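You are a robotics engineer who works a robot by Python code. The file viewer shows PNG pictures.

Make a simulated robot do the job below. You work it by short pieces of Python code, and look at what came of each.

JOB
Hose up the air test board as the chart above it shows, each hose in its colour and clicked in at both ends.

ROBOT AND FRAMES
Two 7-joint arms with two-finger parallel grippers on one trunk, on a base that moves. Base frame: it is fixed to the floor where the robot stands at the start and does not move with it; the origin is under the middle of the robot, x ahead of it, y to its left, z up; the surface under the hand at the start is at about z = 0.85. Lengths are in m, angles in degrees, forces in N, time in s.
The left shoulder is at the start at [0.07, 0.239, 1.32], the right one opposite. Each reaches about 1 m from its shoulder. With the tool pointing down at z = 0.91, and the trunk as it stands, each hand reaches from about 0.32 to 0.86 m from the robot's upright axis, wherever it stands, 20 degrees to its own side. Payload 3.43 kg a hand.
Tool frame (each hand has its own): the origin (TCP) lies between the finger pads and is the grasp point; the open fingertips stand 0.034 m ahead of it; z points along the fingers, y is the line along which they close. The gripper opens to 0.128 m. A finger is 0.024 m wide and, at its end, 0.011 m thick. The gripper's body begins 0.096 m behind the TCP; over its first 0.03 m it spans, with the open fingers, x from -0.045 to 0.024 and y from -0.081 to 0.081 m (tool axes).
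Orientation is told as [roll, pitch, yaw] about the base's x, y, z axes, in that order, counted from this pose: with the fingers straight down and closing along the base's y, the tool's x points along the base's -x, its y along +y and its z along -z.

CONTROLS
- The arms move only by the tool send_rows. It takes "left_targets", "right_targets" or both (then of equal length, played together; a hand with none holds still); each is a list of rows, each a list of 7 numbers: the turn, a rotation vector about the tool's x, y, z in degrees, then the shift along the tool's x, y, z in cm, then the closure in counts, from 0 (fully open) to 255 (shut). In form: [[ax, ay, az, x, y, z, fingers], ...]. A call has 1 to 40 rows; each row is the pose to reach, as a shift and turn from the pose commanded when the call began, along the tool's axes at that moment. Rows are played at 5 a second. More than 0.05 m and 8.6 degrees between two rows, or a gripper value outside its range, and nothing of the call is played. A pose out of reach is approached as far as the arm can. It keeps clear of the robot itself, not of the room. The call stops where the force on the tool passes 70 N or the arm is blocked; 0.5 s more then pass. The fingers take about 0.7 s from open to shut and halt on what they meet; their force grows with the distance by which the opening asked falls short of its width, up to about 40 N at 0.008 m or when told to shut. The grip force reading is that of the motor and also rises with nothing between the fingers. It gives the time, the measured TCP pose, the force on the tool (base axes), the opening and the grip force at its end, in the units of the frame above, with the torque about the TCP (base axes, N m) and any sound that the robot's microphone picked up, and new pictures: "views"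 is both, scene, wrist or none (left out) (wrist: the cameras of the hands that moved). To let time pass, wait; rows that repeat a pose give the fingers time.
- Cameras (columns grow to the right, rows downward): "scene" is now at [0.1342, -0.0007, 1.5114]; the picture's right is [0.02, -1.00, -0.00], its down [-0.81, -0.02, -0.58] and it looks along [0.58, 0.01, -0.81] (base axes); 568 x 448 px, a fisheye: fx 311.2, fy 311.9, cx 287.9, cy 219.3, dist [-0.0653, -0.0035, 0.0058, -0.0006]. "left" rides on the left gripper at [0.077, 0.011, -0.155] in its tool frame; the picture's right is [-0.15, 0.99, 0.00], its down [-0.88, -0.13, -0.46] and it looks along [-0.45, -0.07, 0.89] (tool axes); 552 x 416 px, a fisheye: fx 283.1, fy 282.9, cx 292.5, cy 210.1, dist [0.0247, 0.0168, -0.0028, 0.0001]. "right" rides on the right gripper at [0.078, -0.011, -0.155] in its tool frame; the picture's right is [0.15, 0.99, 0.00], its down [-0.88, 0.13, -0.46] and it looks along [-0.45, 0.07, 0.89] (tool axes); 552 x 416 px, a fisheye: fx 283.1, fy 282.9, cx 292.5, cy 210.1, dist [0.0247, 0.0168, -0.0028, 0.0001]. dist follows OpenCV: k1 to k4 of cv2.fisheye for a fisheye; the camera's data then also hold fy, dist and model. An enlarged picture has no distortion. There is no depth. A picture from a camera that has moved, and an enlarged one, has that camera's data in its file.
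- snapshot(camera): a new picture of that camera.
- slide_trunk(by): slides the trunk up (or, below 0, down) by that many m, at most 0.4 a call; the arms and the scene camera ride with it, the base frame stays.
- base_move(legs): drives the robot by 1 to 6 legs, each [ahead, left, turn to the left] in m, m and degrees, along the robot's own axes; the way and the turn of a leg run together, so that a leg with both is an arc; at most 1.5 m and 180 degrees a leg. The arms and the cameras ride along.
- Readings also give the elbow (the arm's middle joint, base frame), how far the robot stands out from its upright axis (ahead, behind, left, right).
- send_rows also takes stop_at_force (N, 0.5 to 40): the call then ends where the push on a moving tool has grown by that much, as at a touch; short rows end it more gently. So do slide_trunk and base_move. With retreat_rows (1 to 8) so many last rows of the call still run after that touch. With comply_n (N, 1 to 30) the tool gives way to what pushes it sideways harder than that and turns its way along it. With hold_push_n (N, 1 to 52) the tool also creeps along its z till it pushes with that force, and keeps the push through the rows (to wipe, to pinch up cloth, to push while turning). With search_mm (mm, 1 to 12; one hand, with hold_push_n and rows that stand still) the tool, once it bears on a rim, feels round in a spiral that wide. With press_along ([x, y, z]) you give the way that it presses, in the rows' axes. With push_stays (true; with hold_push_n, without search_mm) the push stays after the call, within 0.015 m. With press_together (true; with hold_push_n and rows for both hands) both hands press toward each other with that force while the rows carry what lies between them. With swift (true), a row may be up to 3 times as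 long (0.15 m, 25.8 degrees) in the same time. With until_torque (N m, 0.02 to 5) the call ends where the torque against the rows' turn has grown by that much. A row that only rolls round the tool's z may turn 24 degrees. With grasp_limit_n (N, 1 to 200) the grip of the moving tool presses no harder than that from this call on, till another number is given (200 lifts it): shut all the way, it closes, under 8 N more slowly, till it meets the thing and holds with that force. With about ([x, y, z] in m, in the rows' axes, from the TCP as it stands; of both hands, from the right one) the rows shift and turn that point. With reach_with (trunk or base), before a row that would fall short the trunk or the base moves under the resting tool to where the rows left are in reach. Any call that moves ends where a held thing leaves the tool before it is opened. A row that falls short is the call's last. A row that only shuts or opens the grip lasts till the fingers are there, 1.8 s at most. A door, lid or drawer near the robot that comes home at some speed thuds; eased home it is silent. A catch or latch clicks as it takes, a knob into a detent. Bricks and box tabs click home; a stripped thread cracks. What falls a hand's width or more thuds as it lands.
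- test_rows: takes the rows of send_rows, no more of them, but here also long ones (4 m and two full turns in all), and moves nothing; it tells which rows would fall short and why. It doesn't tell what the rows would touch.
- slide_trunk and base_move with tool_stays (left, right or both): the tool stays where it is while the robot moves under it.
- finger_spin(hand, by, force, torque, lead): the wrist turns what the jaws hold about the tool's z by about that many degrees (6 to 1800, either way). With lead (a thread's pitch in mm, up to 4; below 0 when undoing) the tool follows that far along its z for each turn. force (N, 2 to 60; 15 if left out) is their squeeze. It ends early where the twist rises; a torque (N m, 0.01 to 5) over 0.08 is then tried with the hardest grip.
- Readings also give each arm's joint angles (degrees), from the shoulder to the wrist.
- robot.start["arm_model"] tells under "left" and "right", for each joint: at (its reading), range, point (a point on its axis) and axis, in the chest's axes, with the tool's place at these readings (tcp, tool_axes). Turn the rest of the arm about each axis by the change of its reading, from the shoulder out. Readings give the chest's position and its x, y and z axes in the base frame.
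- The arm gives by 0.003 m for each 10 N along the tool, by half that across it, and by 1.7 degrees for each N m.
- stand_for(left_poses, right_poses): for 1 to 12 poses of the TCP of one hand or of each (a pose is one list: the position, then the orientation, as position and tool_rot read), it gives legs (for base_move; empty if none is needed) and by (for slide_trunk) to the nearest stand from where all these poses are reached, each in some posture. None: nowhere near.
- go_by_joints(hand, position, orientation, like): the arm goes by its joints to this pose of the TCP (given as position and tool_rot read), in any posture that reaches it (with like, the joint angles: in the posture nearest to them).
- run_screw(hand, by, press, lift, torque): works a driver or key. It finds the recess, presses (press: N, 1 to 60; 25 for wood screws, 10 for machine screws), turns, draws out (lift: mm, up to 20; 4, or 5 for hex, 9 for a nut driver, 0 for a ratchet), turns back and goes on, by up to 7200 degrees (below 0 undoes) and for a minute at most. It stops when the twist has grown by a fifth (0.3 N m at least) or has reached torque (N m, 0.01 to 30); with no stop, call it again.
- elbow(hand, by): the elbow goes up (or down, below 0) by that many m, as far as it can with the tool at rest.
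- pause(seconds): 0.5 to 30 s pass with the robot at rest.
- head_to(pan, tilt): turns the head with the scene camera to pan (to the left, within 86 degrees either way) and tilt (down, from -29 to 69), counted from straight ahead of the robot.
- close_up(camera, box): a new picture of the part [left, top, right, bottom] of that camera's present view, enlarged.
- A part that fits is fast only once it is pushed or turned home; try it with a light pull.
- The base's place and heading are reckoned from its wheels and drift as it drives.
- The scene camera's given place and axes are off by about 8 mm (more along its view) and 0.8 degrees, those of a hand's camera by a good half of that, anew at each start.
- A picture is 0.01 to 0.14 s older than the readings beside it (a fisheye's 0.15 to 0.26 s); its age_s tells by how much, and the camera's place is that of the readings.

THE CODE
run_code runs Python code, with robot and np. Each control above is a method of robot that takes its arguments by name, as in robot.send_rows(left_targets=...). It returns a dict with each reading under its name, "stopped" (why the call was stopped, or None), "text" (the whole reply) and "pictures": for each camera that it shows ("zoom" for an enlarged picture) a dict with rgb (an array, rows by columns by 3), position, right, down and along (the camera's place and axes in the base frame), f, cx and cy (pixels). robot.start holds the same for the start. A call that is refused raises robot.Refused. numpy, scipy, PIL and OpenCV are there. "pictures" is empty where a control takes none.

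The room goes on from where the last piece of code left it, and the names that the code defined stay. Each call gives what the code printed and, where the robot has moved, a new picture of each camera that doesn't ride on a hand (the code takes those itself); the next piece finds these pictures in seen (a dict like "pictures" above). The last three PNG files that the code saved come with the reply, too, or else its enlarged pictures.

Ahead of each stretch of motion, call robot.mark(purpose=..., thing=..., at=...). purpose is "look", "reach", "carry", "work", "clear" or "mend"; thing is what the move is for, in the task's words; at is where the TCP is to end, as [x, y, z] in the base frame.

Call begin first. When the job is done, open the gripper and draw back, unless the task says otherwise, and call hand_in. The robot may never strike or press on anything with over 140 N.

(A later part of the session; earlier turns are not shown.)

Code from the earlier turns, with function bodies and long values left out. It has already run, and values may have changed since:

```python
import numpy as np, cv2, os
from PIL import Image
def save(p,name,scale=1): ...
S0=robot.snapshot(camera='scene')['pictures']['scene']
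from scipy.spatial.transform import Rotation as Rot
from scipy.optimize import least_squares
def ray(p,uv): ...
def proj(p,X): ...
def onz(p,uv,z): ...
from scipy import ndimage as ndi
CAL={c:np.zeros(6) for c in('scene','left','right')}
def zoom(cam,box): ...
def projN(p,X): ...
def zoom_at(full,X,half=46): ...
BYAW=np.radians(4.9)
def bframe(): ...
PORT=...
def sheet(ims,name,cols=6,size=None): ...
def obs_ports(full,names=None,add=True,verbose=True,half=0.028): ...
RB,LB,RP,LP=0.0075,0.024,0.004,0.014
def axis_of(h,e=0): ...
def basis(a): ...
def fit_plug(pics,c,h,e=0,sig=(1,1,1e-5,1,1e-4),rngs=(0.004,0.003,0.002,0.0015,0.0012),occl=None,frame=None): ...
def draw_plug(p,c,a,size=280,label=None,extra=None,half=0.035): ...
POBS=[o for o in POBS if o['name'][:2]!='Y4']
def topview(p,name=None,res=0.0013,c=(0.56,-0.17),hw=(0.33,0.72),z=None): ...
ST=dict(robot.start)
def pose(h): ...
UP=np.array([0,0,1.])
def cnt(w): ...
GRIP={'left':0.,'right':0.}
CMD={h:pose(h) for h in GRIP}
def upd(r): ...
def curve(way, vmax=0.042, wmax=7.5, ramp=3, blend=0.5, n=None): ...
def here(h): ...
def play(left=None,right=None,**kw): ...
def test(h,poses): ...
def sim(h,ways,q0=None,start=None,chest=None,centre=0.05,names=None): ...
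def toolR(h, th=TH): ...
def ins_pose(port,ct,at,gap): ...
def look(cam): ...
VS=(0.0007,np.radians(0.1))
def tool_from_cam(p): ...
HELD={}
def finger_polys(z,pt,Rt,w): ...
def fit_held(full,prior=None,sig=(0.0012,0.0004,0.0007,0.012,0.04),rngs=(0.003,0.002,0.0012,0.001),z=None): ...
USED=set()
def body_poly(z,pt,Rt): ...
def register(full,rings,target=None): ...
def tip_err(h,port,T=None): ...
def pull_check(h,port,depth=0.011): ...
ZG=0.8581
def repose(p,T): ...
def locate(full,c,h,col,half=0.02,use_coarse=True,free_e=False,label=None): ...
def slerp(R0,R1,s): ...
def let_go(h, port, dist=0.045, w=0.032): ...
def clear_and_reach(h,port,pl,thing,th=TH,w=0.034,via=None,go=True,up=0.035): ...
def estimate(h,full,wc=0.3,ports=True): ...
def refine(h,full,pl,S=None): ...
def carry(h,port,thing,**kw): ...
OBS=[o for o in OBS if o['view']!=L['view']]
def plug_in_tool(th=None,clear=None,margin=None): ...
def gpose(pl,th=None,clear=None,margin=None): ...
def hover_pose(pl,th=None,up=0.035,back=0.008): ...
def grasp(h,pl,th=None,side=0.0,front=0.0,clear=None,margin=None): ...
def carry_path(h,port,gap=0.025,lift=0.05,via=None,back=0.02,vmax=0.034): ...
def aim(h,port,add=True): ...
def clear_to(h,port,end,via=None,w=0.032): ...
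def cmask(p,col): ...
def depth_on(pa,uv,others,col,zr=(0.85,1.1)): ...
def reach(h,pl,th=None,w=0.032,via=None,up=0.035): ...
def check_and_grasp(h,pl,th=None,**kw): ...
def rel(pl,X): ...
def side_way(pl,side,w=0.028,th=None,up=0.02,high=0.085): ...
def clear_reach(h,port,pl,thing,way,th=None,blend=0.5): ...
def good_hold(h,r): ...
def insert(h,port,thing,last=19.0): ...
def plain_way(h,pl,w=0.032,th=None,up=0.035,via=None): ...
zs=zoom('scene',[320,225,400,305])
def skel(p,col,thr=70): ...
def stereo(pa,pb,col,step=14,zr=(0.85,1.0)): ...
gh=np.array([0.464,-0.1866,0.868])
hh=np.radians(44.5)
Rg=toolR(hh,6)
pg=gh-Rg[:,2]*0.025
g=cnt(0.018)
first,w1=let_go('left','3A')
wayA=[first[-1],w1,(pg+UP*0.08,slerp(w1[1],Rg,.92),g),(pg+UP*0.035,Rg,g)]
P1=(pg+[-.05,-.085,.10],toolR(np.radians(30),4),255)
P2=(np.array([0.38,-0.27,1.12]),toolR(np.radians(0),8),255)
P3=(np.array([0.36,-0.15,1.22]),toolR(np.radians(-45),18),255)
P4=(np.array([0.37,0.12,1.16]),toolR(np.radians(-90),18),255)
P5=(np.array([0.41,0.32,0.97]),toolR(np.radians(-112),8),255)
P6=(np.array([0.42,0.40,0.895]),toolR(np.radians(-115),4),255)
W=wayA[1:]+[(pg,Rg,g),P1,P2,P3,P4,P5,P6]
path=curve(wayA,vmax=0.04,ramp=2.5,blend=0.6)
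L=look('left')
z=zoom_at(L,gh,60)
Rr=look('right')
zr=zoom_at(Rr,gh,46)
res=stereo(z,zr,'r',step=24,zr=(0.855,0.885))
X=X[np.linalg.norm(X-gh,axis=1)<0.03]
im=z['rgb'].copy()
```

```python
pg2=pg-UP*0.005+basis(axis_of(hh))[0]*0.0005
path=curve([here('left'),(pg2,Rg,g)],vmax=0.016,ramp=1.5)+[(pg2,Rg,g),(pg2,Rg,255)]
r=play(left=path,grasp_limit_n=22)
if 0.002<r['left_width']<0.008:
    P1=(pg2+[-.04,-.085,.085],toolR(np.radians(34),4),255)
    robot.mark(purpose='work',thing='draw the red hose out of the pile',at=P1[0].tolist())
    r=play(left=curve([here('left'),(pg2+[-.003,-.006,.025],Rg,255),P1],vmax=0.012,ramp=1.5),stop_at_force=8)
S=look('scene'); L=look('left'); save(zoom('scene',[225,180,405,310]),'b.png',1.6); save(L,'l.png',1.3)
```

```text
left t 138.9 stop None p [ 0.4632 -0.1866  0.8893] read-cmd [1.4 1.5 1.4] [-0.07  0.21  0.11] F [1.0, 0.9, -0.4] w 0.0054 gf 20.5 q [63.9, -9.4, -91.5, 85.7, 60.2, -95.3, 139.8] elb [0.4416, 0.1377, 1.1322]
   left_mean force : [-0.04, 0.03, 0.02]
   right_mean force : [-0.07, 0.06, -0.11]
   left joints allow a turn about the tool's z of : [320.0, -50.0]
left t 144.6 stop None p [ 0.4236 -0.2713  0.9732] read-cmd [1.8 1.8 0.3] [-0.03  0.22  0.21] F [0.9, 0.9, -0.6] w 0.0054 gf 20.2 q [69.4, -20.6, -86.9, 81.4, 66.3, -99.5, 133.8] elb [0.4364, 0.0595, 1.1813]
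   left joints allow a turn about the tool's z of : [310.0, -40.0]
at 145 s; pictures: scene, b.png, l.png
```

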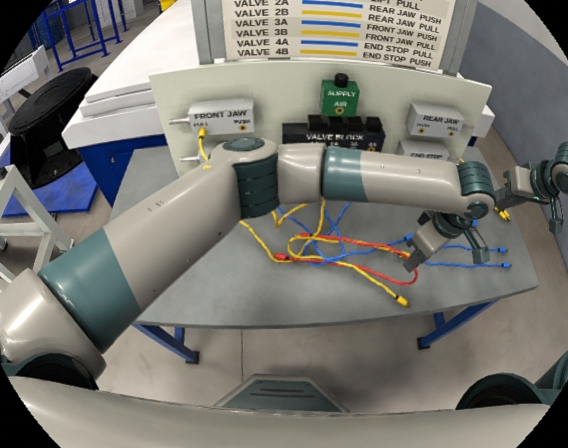

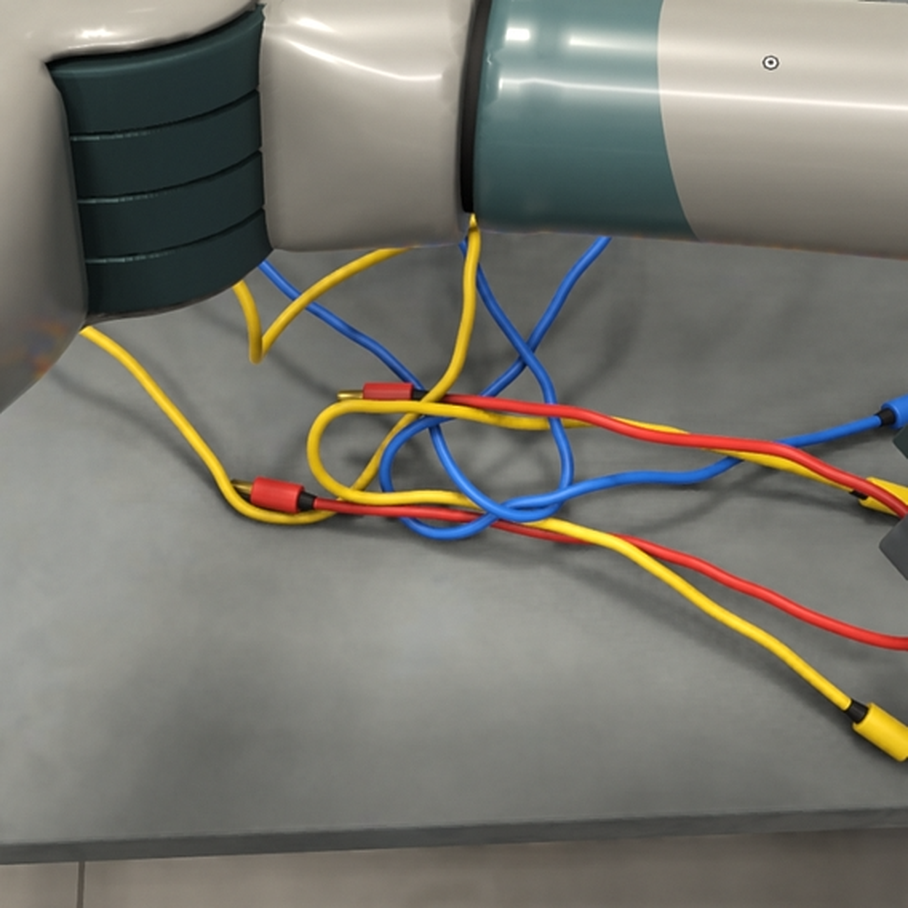

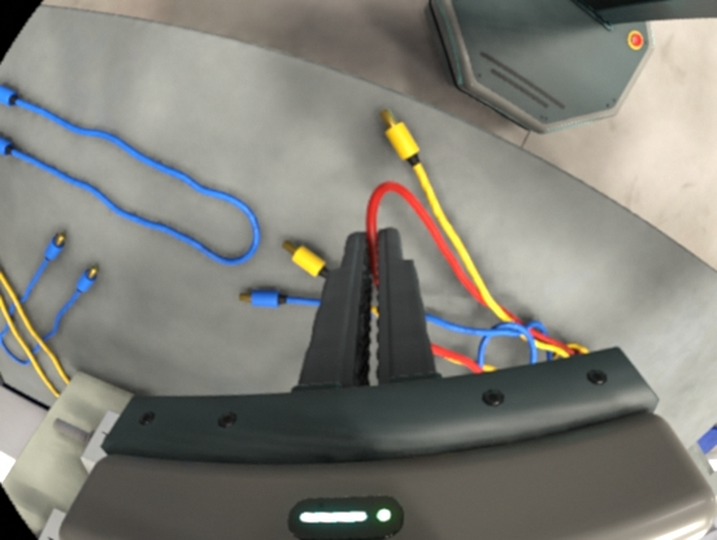

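```python
for uv in((1000,255),(1060,330),(1120,450)): print('wall foot',onz(S0,np.array(uv)/2,0.0))
for uv in((385,715),(850,690)): print('leg foot',onz(S0,np.array(uv)/2,0.0))
ch=np.array(ST['chest position'])+[0.04,-0.25,0]
P=lambda c,h:(*gpose(dict(c=np.array([*c,ZG]),h=np.radians(h))),190)
ct,at=plug_in_tool(); I=lambda k:(*ins_pose(PORT[k],ct,at,-LP),190)
W=[P((.51,-.645),-93),I('END STOP PULL'),P((.458,-.641),-94),I('4A'),P((.63,-.70),-143),I('REAR JAW PULL'),I('2B'),P((.625,-.52),-210),I('2A'),I('REAR JAW PUSH')]
st=(CMD['right'][0]+[0.04,-0.25,0],CMD['right'][1],190)
sim('right',W,start=st,chest=ch,names='B3a ESpull B3b 4A Y4 RJpull 2B B4a 2A RJpush'.split())
W=[P((.48,-.28),-105),I('4B'),P((.56,-.29),-70),I('FRONT JAW PUSH'),P((.38,-.27),-125),I('END STOP PUSH'),P((.42,.15),-90),I('P'),I('AIR')]
sim('left',W,start=(CMD['left'][0]+[0.04,-0.25,0],CMD['left'][1],190),chest=ch,names='Y3a 4B B2b FJpush Y3b ESpush R P AIR'.split())
```

```text
wall foot [ 2.5313 -2.2733  0.    ]
wall foot [ 1.9817 -2.4234  0.    ]
wall foot [ 1.2468 -2.4528  0.    ]
leg foot [0.3498 0.451  0.    ]
leg foot [ 0.4288 -0.7404  0.    ]
B3a [  48.   52.  -72.  117.   50. -110.  153.] err 0.000 0.0 elbow [ 0.33 -0.81  1.13]
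ESpull [ 69.  38. -82. 103.  51. -77.  62.] err 0.000 0.0 elbow [ 0.44 -0.73  1.19]
B3b [  42.   54.  -69.  125.   49. -113.  158.] err 0.000 0.0 elbow [ 0.3  -0.82  1.12]
4A [ 78.  13. -88.  94.  54. -85.  78.] err 0.000 0.0 elbow [ 0.53 -0.55  1.23]
Y4 [  62.   42.  -73.   71.   67. -106.  170.] err 0.000 0.0 elbow [ 0.41 -0.75  1.16]
RJpull [ 85.  40. -85. 107.  65. -81.  64.] err 0.000 0.0 elbow [ 0.46 -0.74  1.29]
2B [ 74.  -1. -91.  80.  50. -82.  80.] err 0.000 0.0 elbow [ 0.52 -0.45  1.2 ]
B4a [  65.   39.  -80.   73.   96.  -91. -118.] err 0.000 0.0 elbow [ 0.43 -0.73  1.17]
2A [ 71.  -1. -79.  83.  46. -92.  74.] err 0.000 0.0 elbow [ 0.52 -0.45  1.19]
RJpush [ 80.  28. -78. 105.  60. -91.  69.] err 0.000 0.0 elbow [ 0.5  -0.66  1.26]
Y3a [  69.   28. -100.  113.   73.  -56.  -19.] err 0.000 0.0 elbow [0.48 0.16 1.17]
4B [ 65.  18. -77.  97.  42. -92.  77.] err 0.000 0.0 elbow [0.49 0.09 1.15]
B2b [ 62.  26. -89. 111.  55. -64.  16.] err 0.000 0.0 elbow [0.46 0.15 1.13]
FJpush [ 74.  59. -70. 113.  64. -84.  56.] err 0.000 0.0 elbow [0.35 0.34 1.26]
Y3b [ 58.  28. -90. 123.  71. -71. -33.] err 0.000 0.0 elbow [0.44 0.16 1.11]
ESpush [ 64.   2. -76.  83.  38. -94.  77.] err 0.000 0.0 elbow [ 0.5  -0.03  1.14]
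R [ 47.  84. -82. 116.  97. -49. -69.] err 0.000 0.0 elbow [0.17 0.41 1.27]
P [ 60.  42. -66. 110.  47. -88.  64.] err 0.000 0.0 elbow [0.41 0.25 1.16]
AIR [  80.   31.  -71.  109.   61. -100.   74.] err 0.000 0.0 elbow [0.49 0.18 1.26]
at 145 s; pictures: none, as the robot has not moved
```

```python
def base_T(): x,y,hd=ST['robot x, y, heading']; return np.array([x,y,0]),Rot.from_euler('z',hd,degrees=True).as_matrix()
robot.mark(purpose='work',thing='draw the red hose out of the pile, stepping right',at=(CMD['left'][0]+[0.04,-0.25,0]).tolist())
r=upd(robot.base_move(legs=[[0.04,-0.25,0]],stop_at_force=8)); print(r['text'])
for h in CMD: CMD[h]=pose(h)
S=look('scene'); L=look('left'); topview(S,'a.png'); save(L,'l.png',1.3)
```

```text
time_s: 150.6
left_position: [0.4655, -0.5248, 0.9744]
left_tool_rot: [-0.1, -3.7, 34.2]
left_contact_force: [-0.6, 1.2, -0.1]
left_moment: [-0.03, 0.02, 0.02]
left_width: 0.0054
left_grip_force: 20.9
left_joint angles: [69.4, -20.5, -86.9, 81.5, 66.3, -99.5, 133.8]
left_elbow: [0.4779, -0.1946, 1.1807]
right_position: [0.5433, -0.7226, 1.0878]
right_tool_rot: [0.3, -25.0, -4.5]
right_contact_force: [-0.2, 0.4, -0.1]
right_moment: [-0.02, 0.04, -0.04]
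right_width: 0.0323
right_grip_force: 0.1
right_joint angles: [68.7, 86.1, -70.0, 129.4, 69.0, -73.1, 50.5]
right_elbow: [0.1722, -0.918, 1.3064]
trunk travel left (down, up): [-0.797, 0.143]
robot x, y, heading: [0.0409, -0.2577, 0.2]
stands out: [0.529, 0.299, 0.313, 0.744]
chest position: [0.0455, -0.2571, 1.3171]
chest axes: [[1.0, 0.0021, -0.0032], [-0.0021, 1.0, 0.0028], [0.0032, -0.0028, 1.0]]
head pan, tilt: [1.1, 54.3]
at 151 s; pictures: scene, a.png, l.png
```

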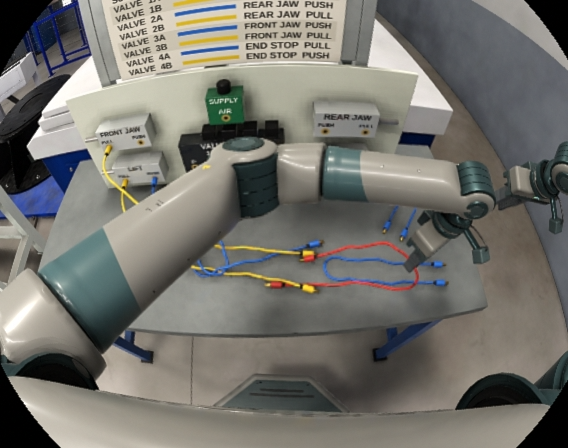

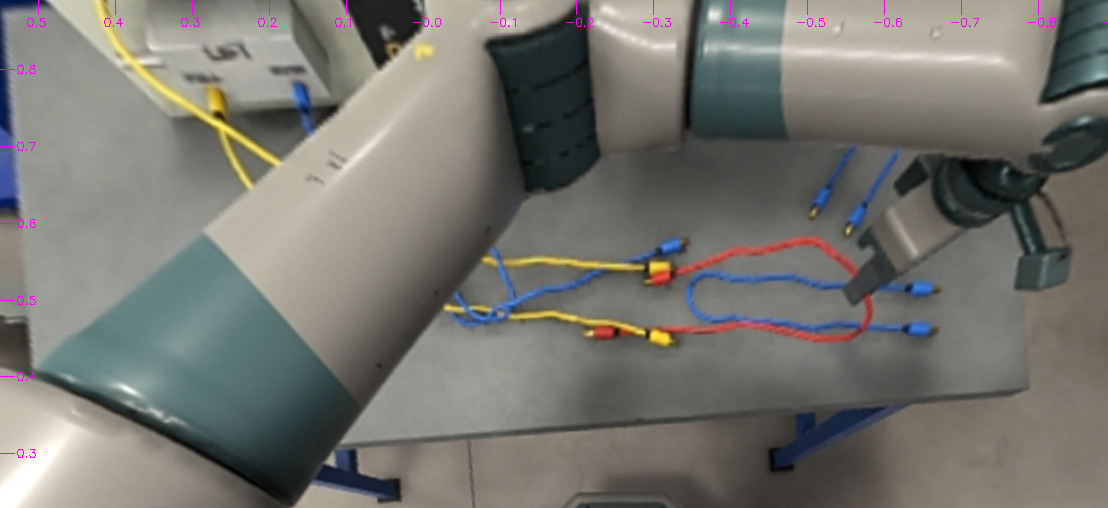

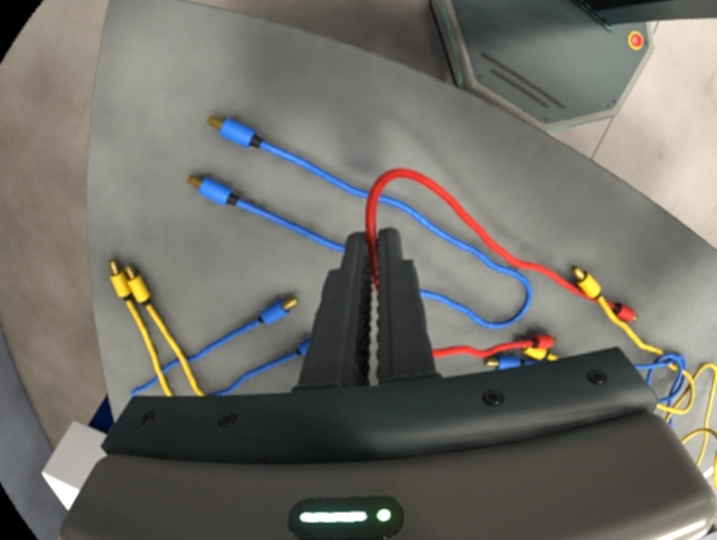

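```python
def WP(p,h,t): return (np.array(p,float),toolR(np.radians(h),t),255)
WA=[WP((0.475,-0.545,1.10),30,4),WP((0.48,-0.50,1.24),15,6),WP((0.48,-0.40,1.29),-5,8)]
WB=[WP((0.48,-0.2,1.30),-45,10),WP((0.46,0.03,1.30),-85,10),WP((0.42,0.19,1.25),-110,8),WP((0.40,0.28,1.10),-115,6),WP((0.39,0.36,0.97),-115,5),WP((0.39,0.40,0.90),-115,5)]
print(test('left',WA+WB)); sim('left',WA+WB,centre=0.05)
```

```text
every row is in reach
0 [  86.  -23.  -83.   77.   81. -100.  130.] err 0.011 1.0 elbow [ 0.49 -0.21  1.29]
1 [ 105.  -17.  -80.   83.   98. -100.  116.] err 0.000 0.0 elbow [ 0.49 -0.17  1.43]
2 [112.  -3. -79.  99. 105. -96.  99.] err 0.000 0.0 elbow [ 0.5  -0.07  1.48]
3 [111.  28. -77. 123. 111. -93.  53.] err 0.000 0.0 elbow [0.47 0.16 1.47]
4 [ 106.   62.  -70.  126.  120. -102.  -14.] err 0.000 0.0 elbow [0.33 0.35 1.39]
5 [  98.   83.  -69.  123.  115. -110.  -64.] err 0.000 0.0 elbow [0.19 0.41 1.34]
6 [ 77.  97. -76. 122.  98. -90. -90.] err 0.000 0.0 elbow [0.09 0.41 1.33]
7 [  61.   98.  -84.  109.   91.  -69. -105.] err 0.000 0.0 elbow [0.09 0.41 1.33]
8 [  54.   94.  -87.   99.   93.  -59. -112.] err 0.000 0.0 elbow [0.11 0.41 1.32]
at 151 s; pictures: scene
```

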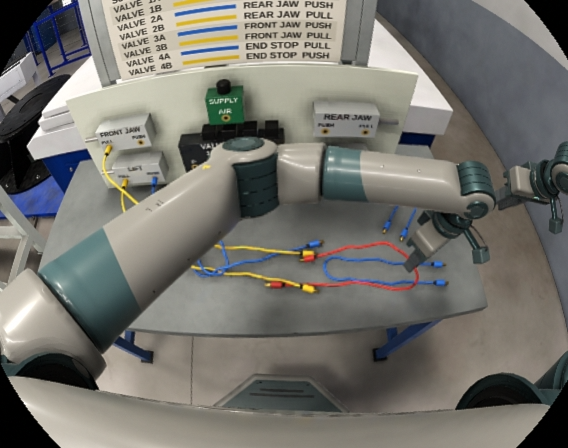

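```python
robot.mark(purpose='carry',thing='red hose, to the free left of the table',at=WB[-1][0].tolist())
r=play(left=curve([here('left')]+WA,vmax=0.028,ramp=3))
S=look('scene'); Rr=look('right'); L=look('left'); save(S,'s.png',1.8); save(Rr,'r.png',1.3)
```

```text
left t 154.5 stop None p [ 0.4791 -0.4008  1.2904] read-cmd [-0.9 -0.8  0.4] [ 0.02  0.2  -0.  ] F [1.0, 0.8, -0.8] w 0.0054 gf 20.7 q [110.7, -2.8, -77.9, 100.1, 104.5, -98.0, 100.3] elb [0.5066, -0.0666, 1.4749]
   left joints allow a turn about the tool's z of : [270.0, -110.0]
at 155 s; pictures: scene, s.png, r.png
```

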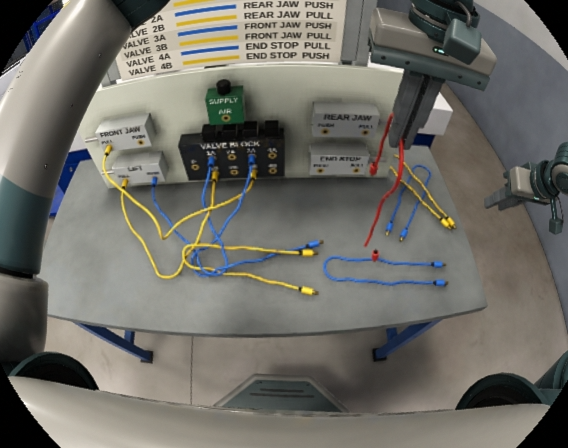

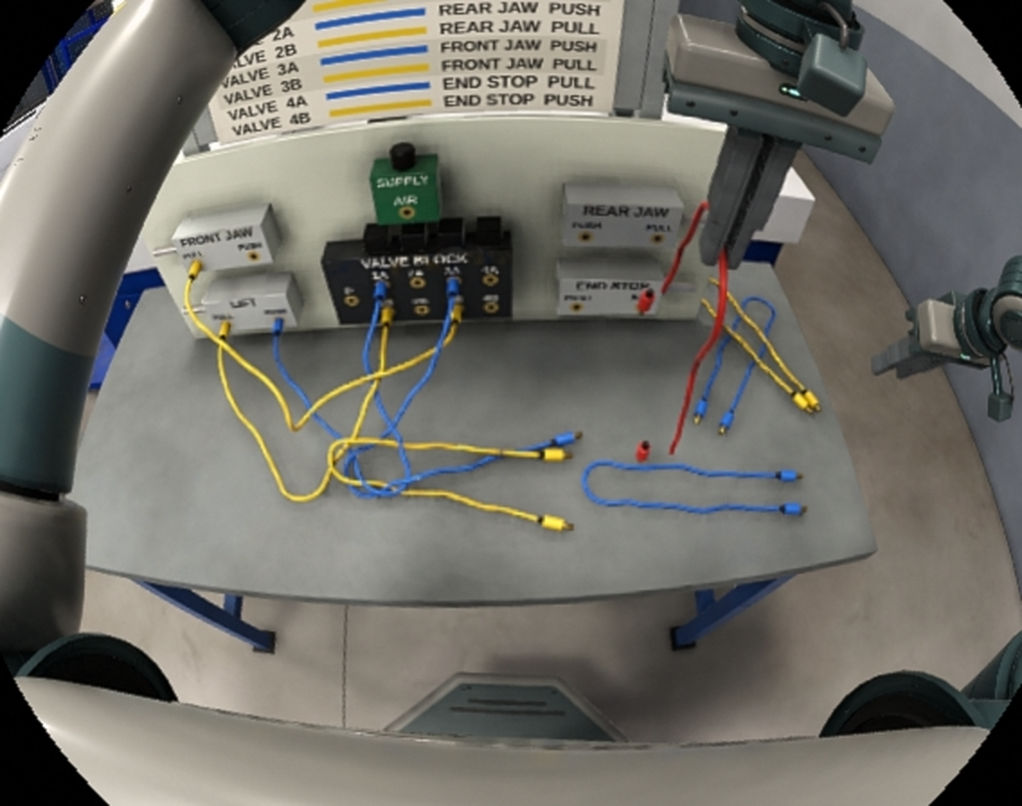

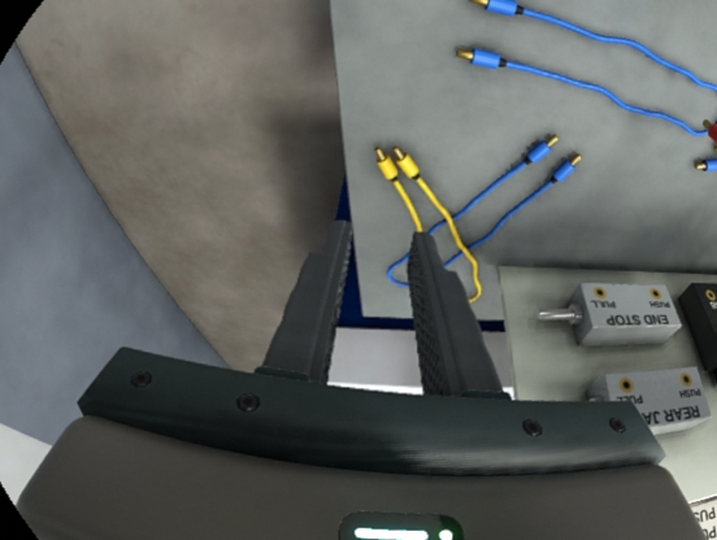

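```python
S=look('scene'); Rr=look('right'); L=look('left'); zs=zoom('scene',[335,190,425,280]); save(zs,'a.png',1.3); save(L,'l.png',1.3); save(zoom('right',[460,40,552,150]),'r.png',1.2)
```

```text
at 158 s; pictures: a.png, l.png, r.png
```

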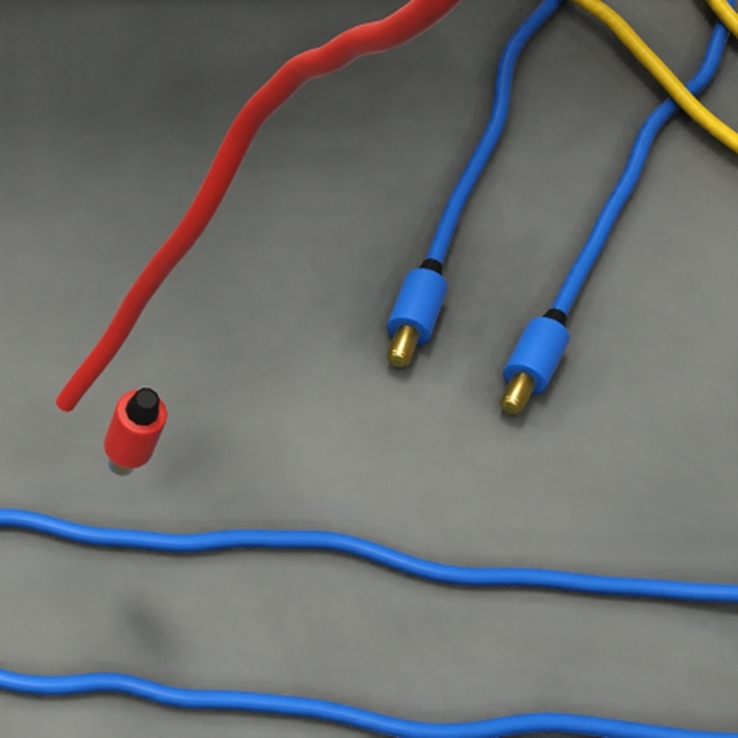

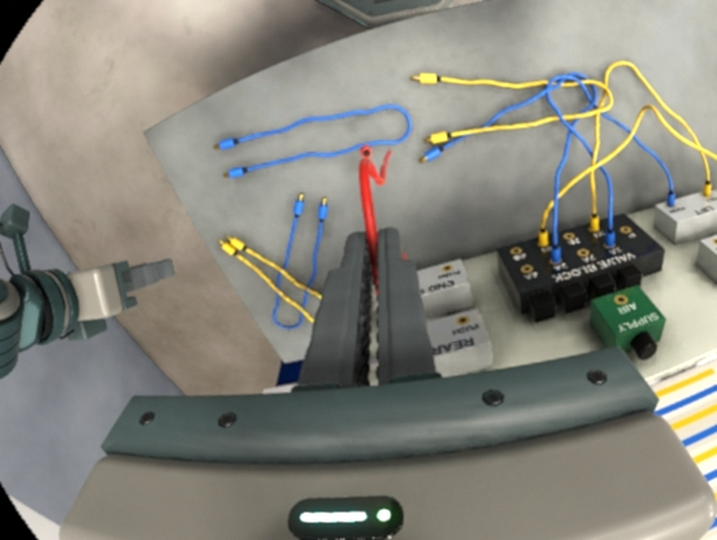

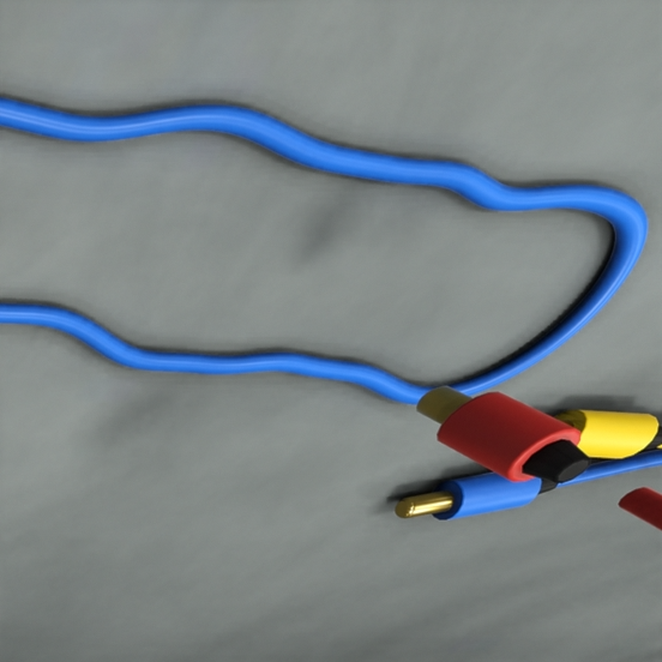

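```python
WB=[WP((0.47,-0.2,1.30),-45,10),WP((0.44,0.02,1.29),-85,8),WP((0.40,0.15,1.22),-108,6),WP((0.39,0.27,1.11),-113,5),WP((0.39,0.37,0.985),-113,5),WP((0.395,0.425,0.897),-113,5)]
path=curve([here('left')]+WB,vmax=0.034,ramp=4); t=test('left',path); print(len(path),t)
if 'every' in t: r=play(left=path)
S=look('scene'); L=look('left'); topview(S,'a.png'); save(L,'l.png',1.3)
```

```text
34 every row is in reach
left t 168.8 stop None p [0.3939 0.4247 0.8973] read-cmd [-1.1 -0.3  0.3] [0.17 0.14 0.08] F [-0.3, -0.8, -0.2] w 0.0054 gf 20.4 q [56.2, 93.5, -88.3, 94.7, 94.6, -59.9, -114.5] elb [0.1151, 0.4171, 1.3095]
   left joints allow a turn about the tool's z of : [50.0, -280.0]
at 169 s; pictures: scene, a.png, l.png
```

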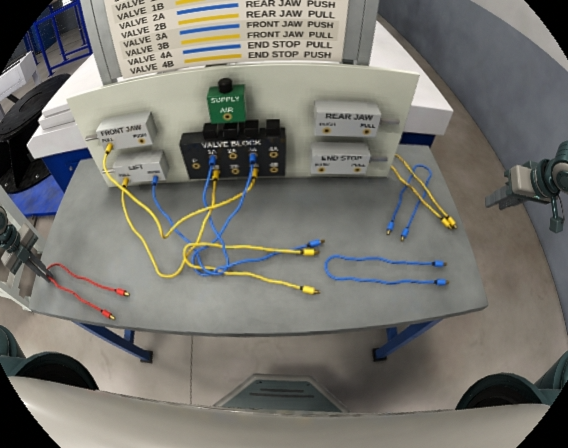

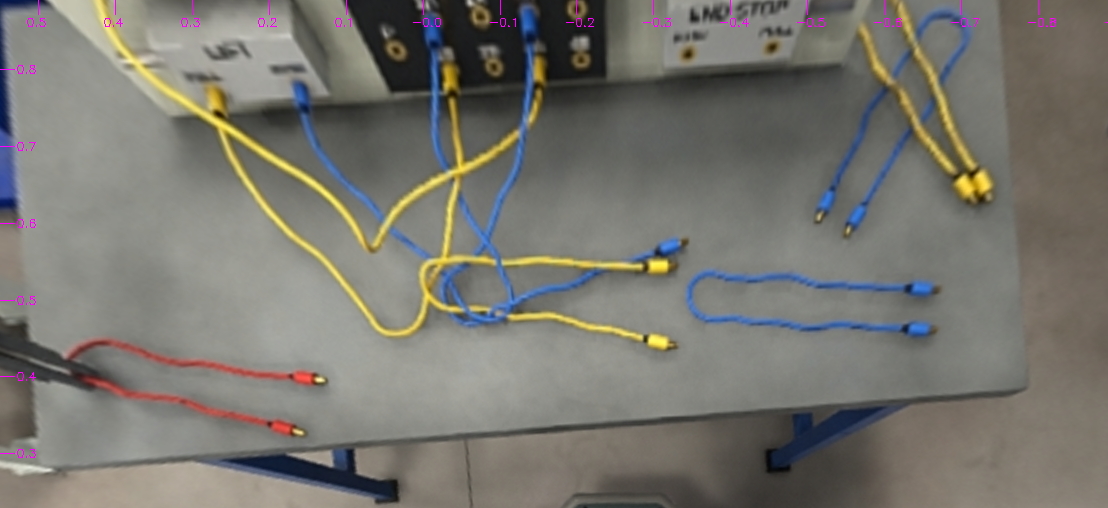

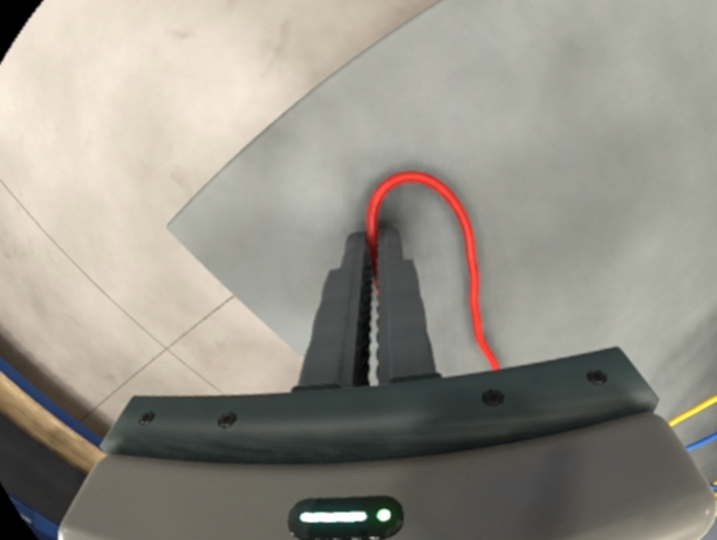

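```python
def rebase(views):
    global BYAW,OBS,POBS
    obs=[]
    for i,full in enumerate(views):
        o,_=obs_ports(full,[k for k in PORT if k not in USED],add=False,verbose=False)
        for k,r in o.items():
            if r['n']>=60 and r['rms']<0.0003: obs.append((i,k,r['ray']))
    c0=PORT['2A'].copy()
    def tr(x,X): return c0+Rot.from_euler('z',x[2]).apply(X-c0)+[x[0],x[1],0]
    def f(x):
        e=[]
        for i,k,ry in obs:
            p=views[i]; d=CAL[p['cam']]+x[3+6*i:9+6*i]; e.append(np.cross(tr(x,PORT[k])-p['pos0']-p['R0']@d[:3],p['R0']@Rot.from_rotvec(d[3:]).apply(ry))/0.00015)
        return np.r_[np.concatenate(e),x[3:]/np.tile([VS[0]]*3+[VS[1]]*3,len(views))]
    s=least_squares(f,np.zeros(3+6*len(views)),x_scale=1e-3,loss='soft_l1'); x=s.x
    print('drift mm',x[:2]*1e3,'deg',np.degrees(x[2]),len(obs),'rms',np.sqrt(np.mean(s.fun**2)),np.round(x[3:].reshape(-1,6)*[1e3,1e3,1e3,57.3,57.3,57.3],2))
    for k in PORT: PORT[k]=tr(x,PORT[k])
    BYAW+=x[2]; OBS=[];POBS=[]
Rr=look('right'); rebase([S,Rr]); print(PORT['2A'],np.degrees(BYAW))
pl,im=locate(S,(0.544,-0.305),np.radians(-93),'y',label='Y3a',use_coarse=False,free_e=True); pb,im2=locate(S,(0.571,-0.32),np.radians(-70),'b',label='B2b',use_coarse=False); pc,im3=locate(S,(0.446,-0.305),np.radians(-105),'y',label='Y3b',use_coarse=False,free_e=True)
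print([rel(pl,pb['c']+pb['a']*s) for s in(-.035,-.02,-.012,0)])
save(zoom('scene',[165,205,335,305]),'b.png',1.9); sheet([im,im2,im3],'a.png',3)
```

```text
drift mm [ 0.6622 -0.3833] deg 0.11288592970372963 16 rms 0.5369193778891317 [[ 0.27 -0.13  0.18  0.    0.08 -0.  ]
 [ 0.3  -0.41  0.02  0.03  0.07 -0.01]]
[ 0.7278 -0.1147  0.9845] 4.536051946755313
scene Y3a [ 0.54   -0.306   0.8581] h -88.6 e -2.9 105 102
scene B2b [ 0.565  -0.3203  0.8581] h -70.6 e -0.0 100 100
scene Y3b [ 0.4433 -0.3057  0.8581] h -103.5 e -0.3 112 112
[array([-18.,  14.,  -0.]), array([-4., 18., -0.]), array([ 4., 21., -0.]), array([15., 25., -0.])]
at 169 s; pictures: b.png, a.png
```

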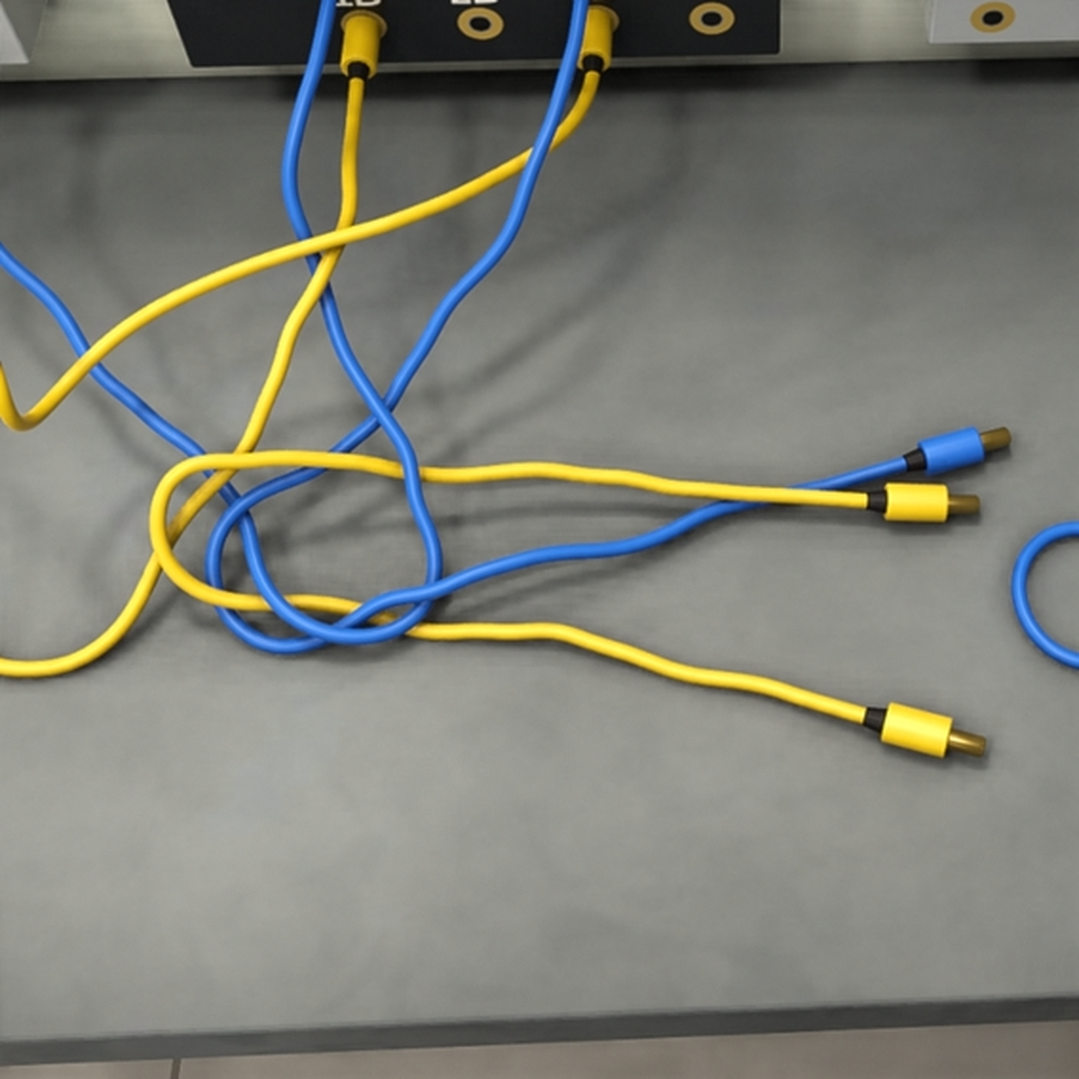

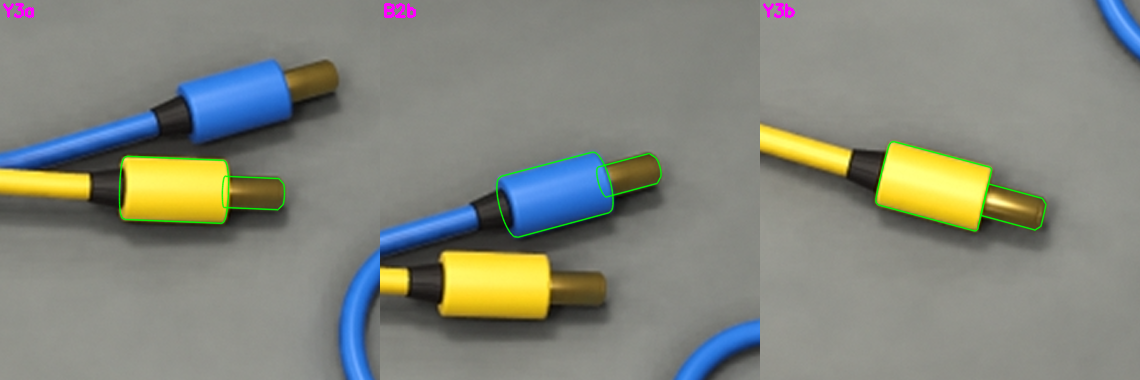

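```python
pl['c'][2]=0.8586
p0,R0_=CMD['left']; g=cnt(0.022); ph,Rh=hover_pose(pl)
way=[(p0,R0_,g),(p0+UP*0.06,R0_,g),(np.array([0.45,0.15,1.07]),toolR(np.radians(-98),20),g),(np.array([0.51,-0.16,1.05]),Rh,g),(ph+UP*0.03,Rh,g),(ph,Rh,g)]
path=curve(way,vmax=0.045,ramp=2.5,blend=0.6); t=test('left',path); print(len(path),t)
if 'every' in t:
    robot.mark(purpose='clear',thing='red hose',at=way[1][0].tolist()); play(left=[(p0,R0_,g)],grasp_limit_n=200)
    robot.mark(purpose='reach',thing='yellow hose from the pile, first plug',at=gpose(pl)[0].tolist()); r=play(left=path)
    L=look('left'); estimate('left',L); z=zoom_at(L,pl['c'],60)
    p2=fit_plug([z,pl['z']],pl['c'],pl['h'],pl['e'],sig=(1,1,0.001,1,0.1)); p3=fit_plug([z],pl['c'],pl['h'],pl['e'],sig=(1,1,1e-5,1,0.1))
    for q in(p2,p3): print(q['c'],np.degrees([q['h'],q['e']]),q['n'],q['good'])
    Image.fromarray(draw_plug(z,p3['c'],p3['a'],600,half=0.05)).save('a.png')
```

```text
22 every row is in reach
left t 169.3 stop None p [0.3938 0.4251 0.8973] read-cmd [-1.2  0.1  0.3] [0.08 0.18 0.08] F [0.3, 1.0, 0.2] w 0.0225 gf 0.0 q [56.2, 93.5, -88.3, 94.6, 94.7, -60.0, -114.6] elb [0.1151, 0.4171, 1.3095]
   left_mean force : [0.11, 0.04, -0.05]
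   right_mean force : [-0.29, 0.12, -0.02]
   left joints allow a turn about the tool's z of : [50.0, -280.0]
left t 174.9 stop None p [ 0.5384 -0.2859  0.9222] read-cmd [-1.1 -1.7 -0.8] [-0.05  0.18 -0.11] F [0.0, 0.6, 0.5] w 0.0225 gf 0.0 q [64.3, 25.0, -85.7, 111.1, 67.5, -69.8, -4.3] elb [0.4718, 0.1366, 1.1452]
   left joints allow a turn about the tool's z of : [180.0, -210.0]
  cam-cmd [ 0.3 -1.8 -1.9] read-cmd [-1.1 -1.7 -0.8]
   END STOP PUSH right -1.8 up -1.1 n 112 
  view shift [-0.4  1.   0.3] [-0.07 -0.05  0.07] res {'END STOP PUSH': 0.03}
[ 0.5402 -0.306   0.8578] [-87.1267  -5.5863] 182 171
[ 0.5402 -0.3049  0.8586] [-87.1675  -5.0582] 78 76
at 175 s; pictures: scene, a.png
```

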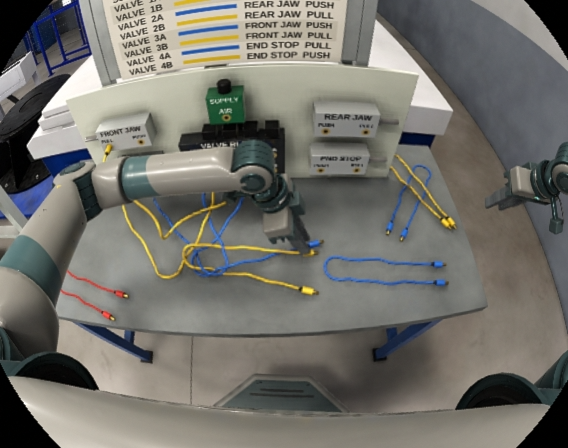

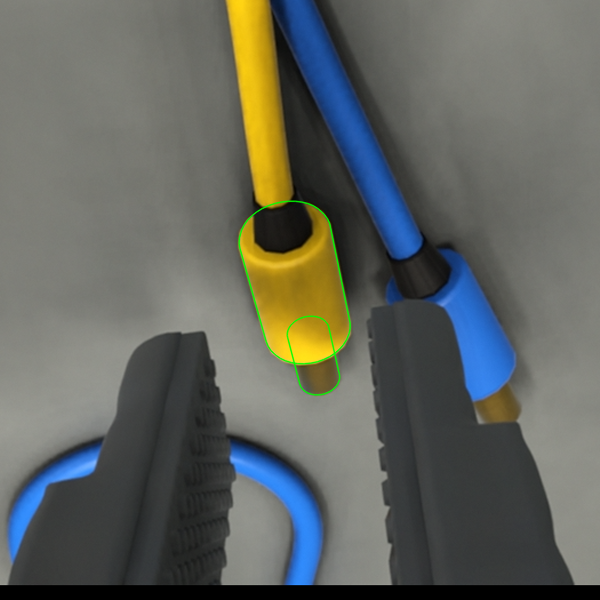

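```python
def slant_down(h,pl,steps,th=None,clear=None,margin=None,force=10):
    pg,Rg=gpose(pl,th,clear,margin); u=basis(axis_of(pl['h']))[0]; g=GRIP[h]
    rows=[(pg+u*s*1e-3+UP*z*1e-3,Rg,g) for s,z in steps]; r=play(**{h:rows+[rows[-1]]},stop_at_force=force); HELD[h]=plug_in_tool(th,clear,margin); return r
def close(h):
    r=play(**{h:[(*CMD[h],255)]}); full=look(h); hf,im=fit_held(full); HELD[h]=hf; return r,im
p3['c']=(p3['c']+p2['c'])/2; p3['c'][2]=0.8589; p3['col']='y'
r=slant_down('left',p3,[(-1,29),(-2,23),(-2.5,17),(-3,12.5),(-6,11),(-10,10.5),(-11.5,7),(-11.5,3),(-11.5,0)],clear=-0.001)
L=look('left'); z=zoom_at(L,p3['c'],50); pt,Rt=tool_from_cam(L); c=pt+Rt@HELD['left'][0]; a=Rt@HELD['left'][1]
Image.fromarray(draw_plug(z,c,a,600,half=0.04)).save('a.png')
```

```text
left t 177.6 stop None p [ 0.5292 -0.2906  0.8867] read-cmd [ 1.1  2.6 -0.8] [ 0.15 -0.09  0.1 ] F [-0.4, 0.1, 0.5] w 0.0225 gf 0.1 q [62.5, 23.0, -88.8, 109.9, 62.8, -69.6, -0.5] elb [0.47, 0.1236, 1.1276]
   left joints allow a turn about the tool's z of : [210.0, -210.0]
at 178 s; pictures: scene, a.png
```

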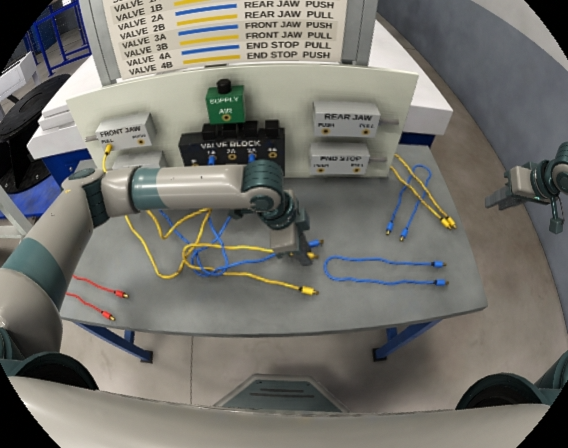

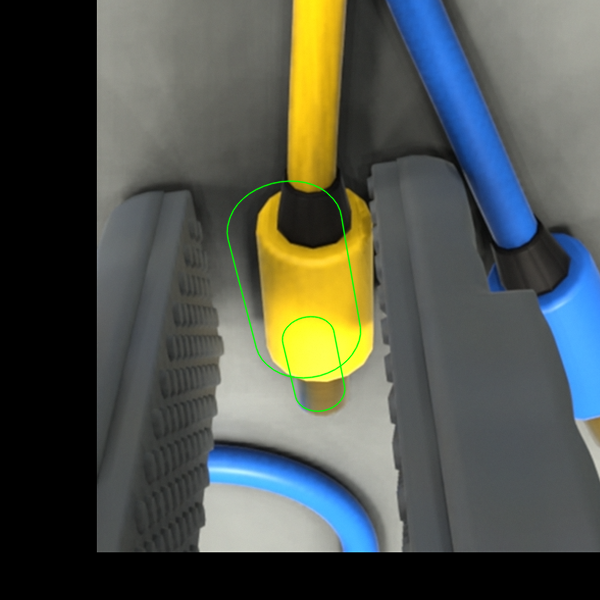

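```python
r,im=close('left'); Image.fromarray(im).save('b.png')
if good_hold('left',r):
    r=carry('left','4B','yellow hose',lift=0.05)
    if r and not r['stopped']: L,o=aim('left','4B')
```

```text
left t 178.3 stop None p [ 0.5289 -0.2901  0.8864] read-cmd [ 0.8  3.1 -1.1] [ 0.15 -0.09  0.1 ] F [0.3, -0.1, -0.1] w 0.0133 gf 39.8 q [62.5, 23.0, -88.9, 109.9, 62.8, -69.7, -0.5] elb [0.47, 0.1236, 1.1276]
   left_mean force : [0.33, -0.12, 0.14]
   right_mean force : [0.22, 0.17, -0.26]
   left joints allow a turn about the tool's z of : [210.0, -210.0]
held: along/left/up [0.5 0.1 0.4] tip [0.4 0.  1.9] dh -0.0 de 3.3 edges [(25, 24), (27, 27), (33, 29)]
17 every row is in reach
left t 182.4 stop None p [ 0.6716 -0.2169  0.9585] read-cmd [0.7 2.8 0.1] [ 0.21 -0.28  0.02] F [-0.3, 0.9, -1.0] w 0.0133 gf 40.5 q [61.6, 19.0, -74.0, 103.3, 42.6, -97.7, 78.8] elb [0.4787, 0.0974, 1.1276]
   left joints allow a turn about the tool's z of : [290.0, -140.0]
held: along/left/up [-0.1 -0.1  0. ] tip [-0.1 -0.2  0.2] dh -0.3 de 0.3 edges [(26, 26), (28, 28), (33, 31)]
   P right -2.8 up -1.6 n 84 
   END STOP PUSH right -0.9 up -2.1 n 117 
   END STOP PULL right -0.4 up -2.2 n 104 
   2B right -2.0 up -1.8 n 141 
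   4B right -1.4 up -1.8 n 68 
  view shift [-0.9  1.3  0.2] [-0.1  -0.11 -0.02] res {'P': 0.13, 'END STOP PUSH': 0.04, 'END STOP PULL': 0.09, '2B': 0.02, '4B': 0.06}
  true-cmd [0.1 0.4 0.2] [ 0.21 -0.45  0.08]
  tip in -24.7 right -0.3 up 0.6; axis right 0.2 up 0.7
at 183 s; pictures: scene, b.png, a.png
```

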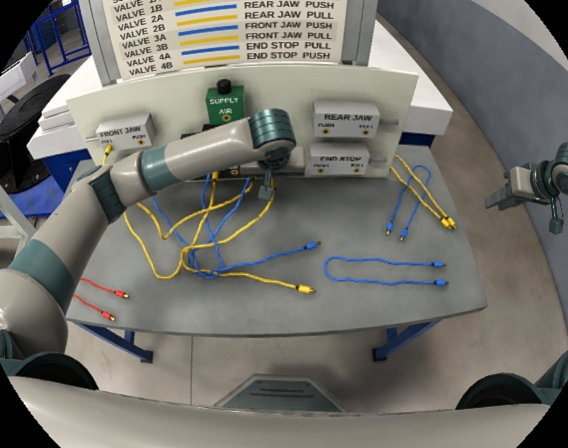

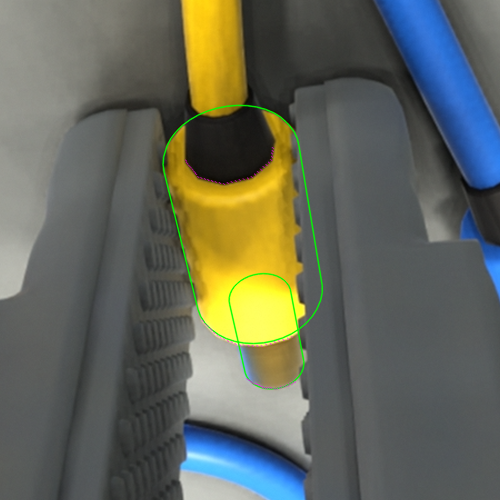

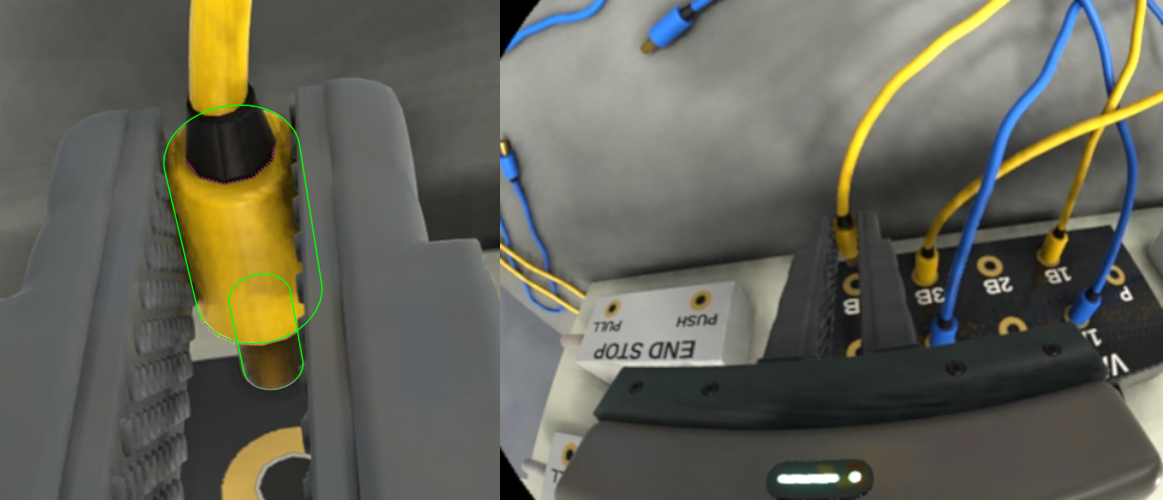

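```python
def let_go(h,port,dist=0.045,w=0.027):
    p,R=CMD[h]; n=bframe()[0]; g=cnt(w); pe=p-R[:,2]*dist-n*0.005
    return [(p,R,g),(p,R,g)],(pe,R,g)
ok=insert('left','4B','yellow hose'); print(ok)
S=look('scene'); save(zoom('scene',[140,185,340,310]),'b.png',1.9)
```

```text
left t 185.8 stop None p [ 0.7099 -0.2147  0.9603] read-cmd [-5.1  1.5  1.9] [-0.16  0.82  0.1 ] F [-12.3, 2.2, 1.4] w 0.0133 gf 39.8 q [63.0, 17.5, -72.4, 94.6, 44.7, -94.3, 73.2] elb [0.4855, 0.0862, 1.133]
   left joints allow a turn about the tool's z of : [270.0, -150.0]
   heard : snap
  tip in 13.6 right -1.9 up 1.3; axis right -0.1 up -0.8
left t 186.7 stop None p [ 0.7096 -0.2166  0.9583] read-cmd [ 3.4  0.3 -0.1] [-0.18 -0.08  0.16] F [6.2, 1.2, 0.3] w 0.0133 gf 40.0 q [63.5, 18.1, -73.5, 96.3, 44.3, -94.0, 74.9] elb [0.4909, 0.0896, 1.1401]
   left_mean force : [3.09, 0.44, 1.19]
   right_mean force : [-0.17, 0.17, 0.07]
   left joints allow a turn about the tool's z of : [270.0, -150.0]
pull 3.1 N, now 6.3; tip in 13.6 right -0.0 up -0.1; axis right -0.2 up 0.1
True
at 187 s; pictures: scene, b.png
```

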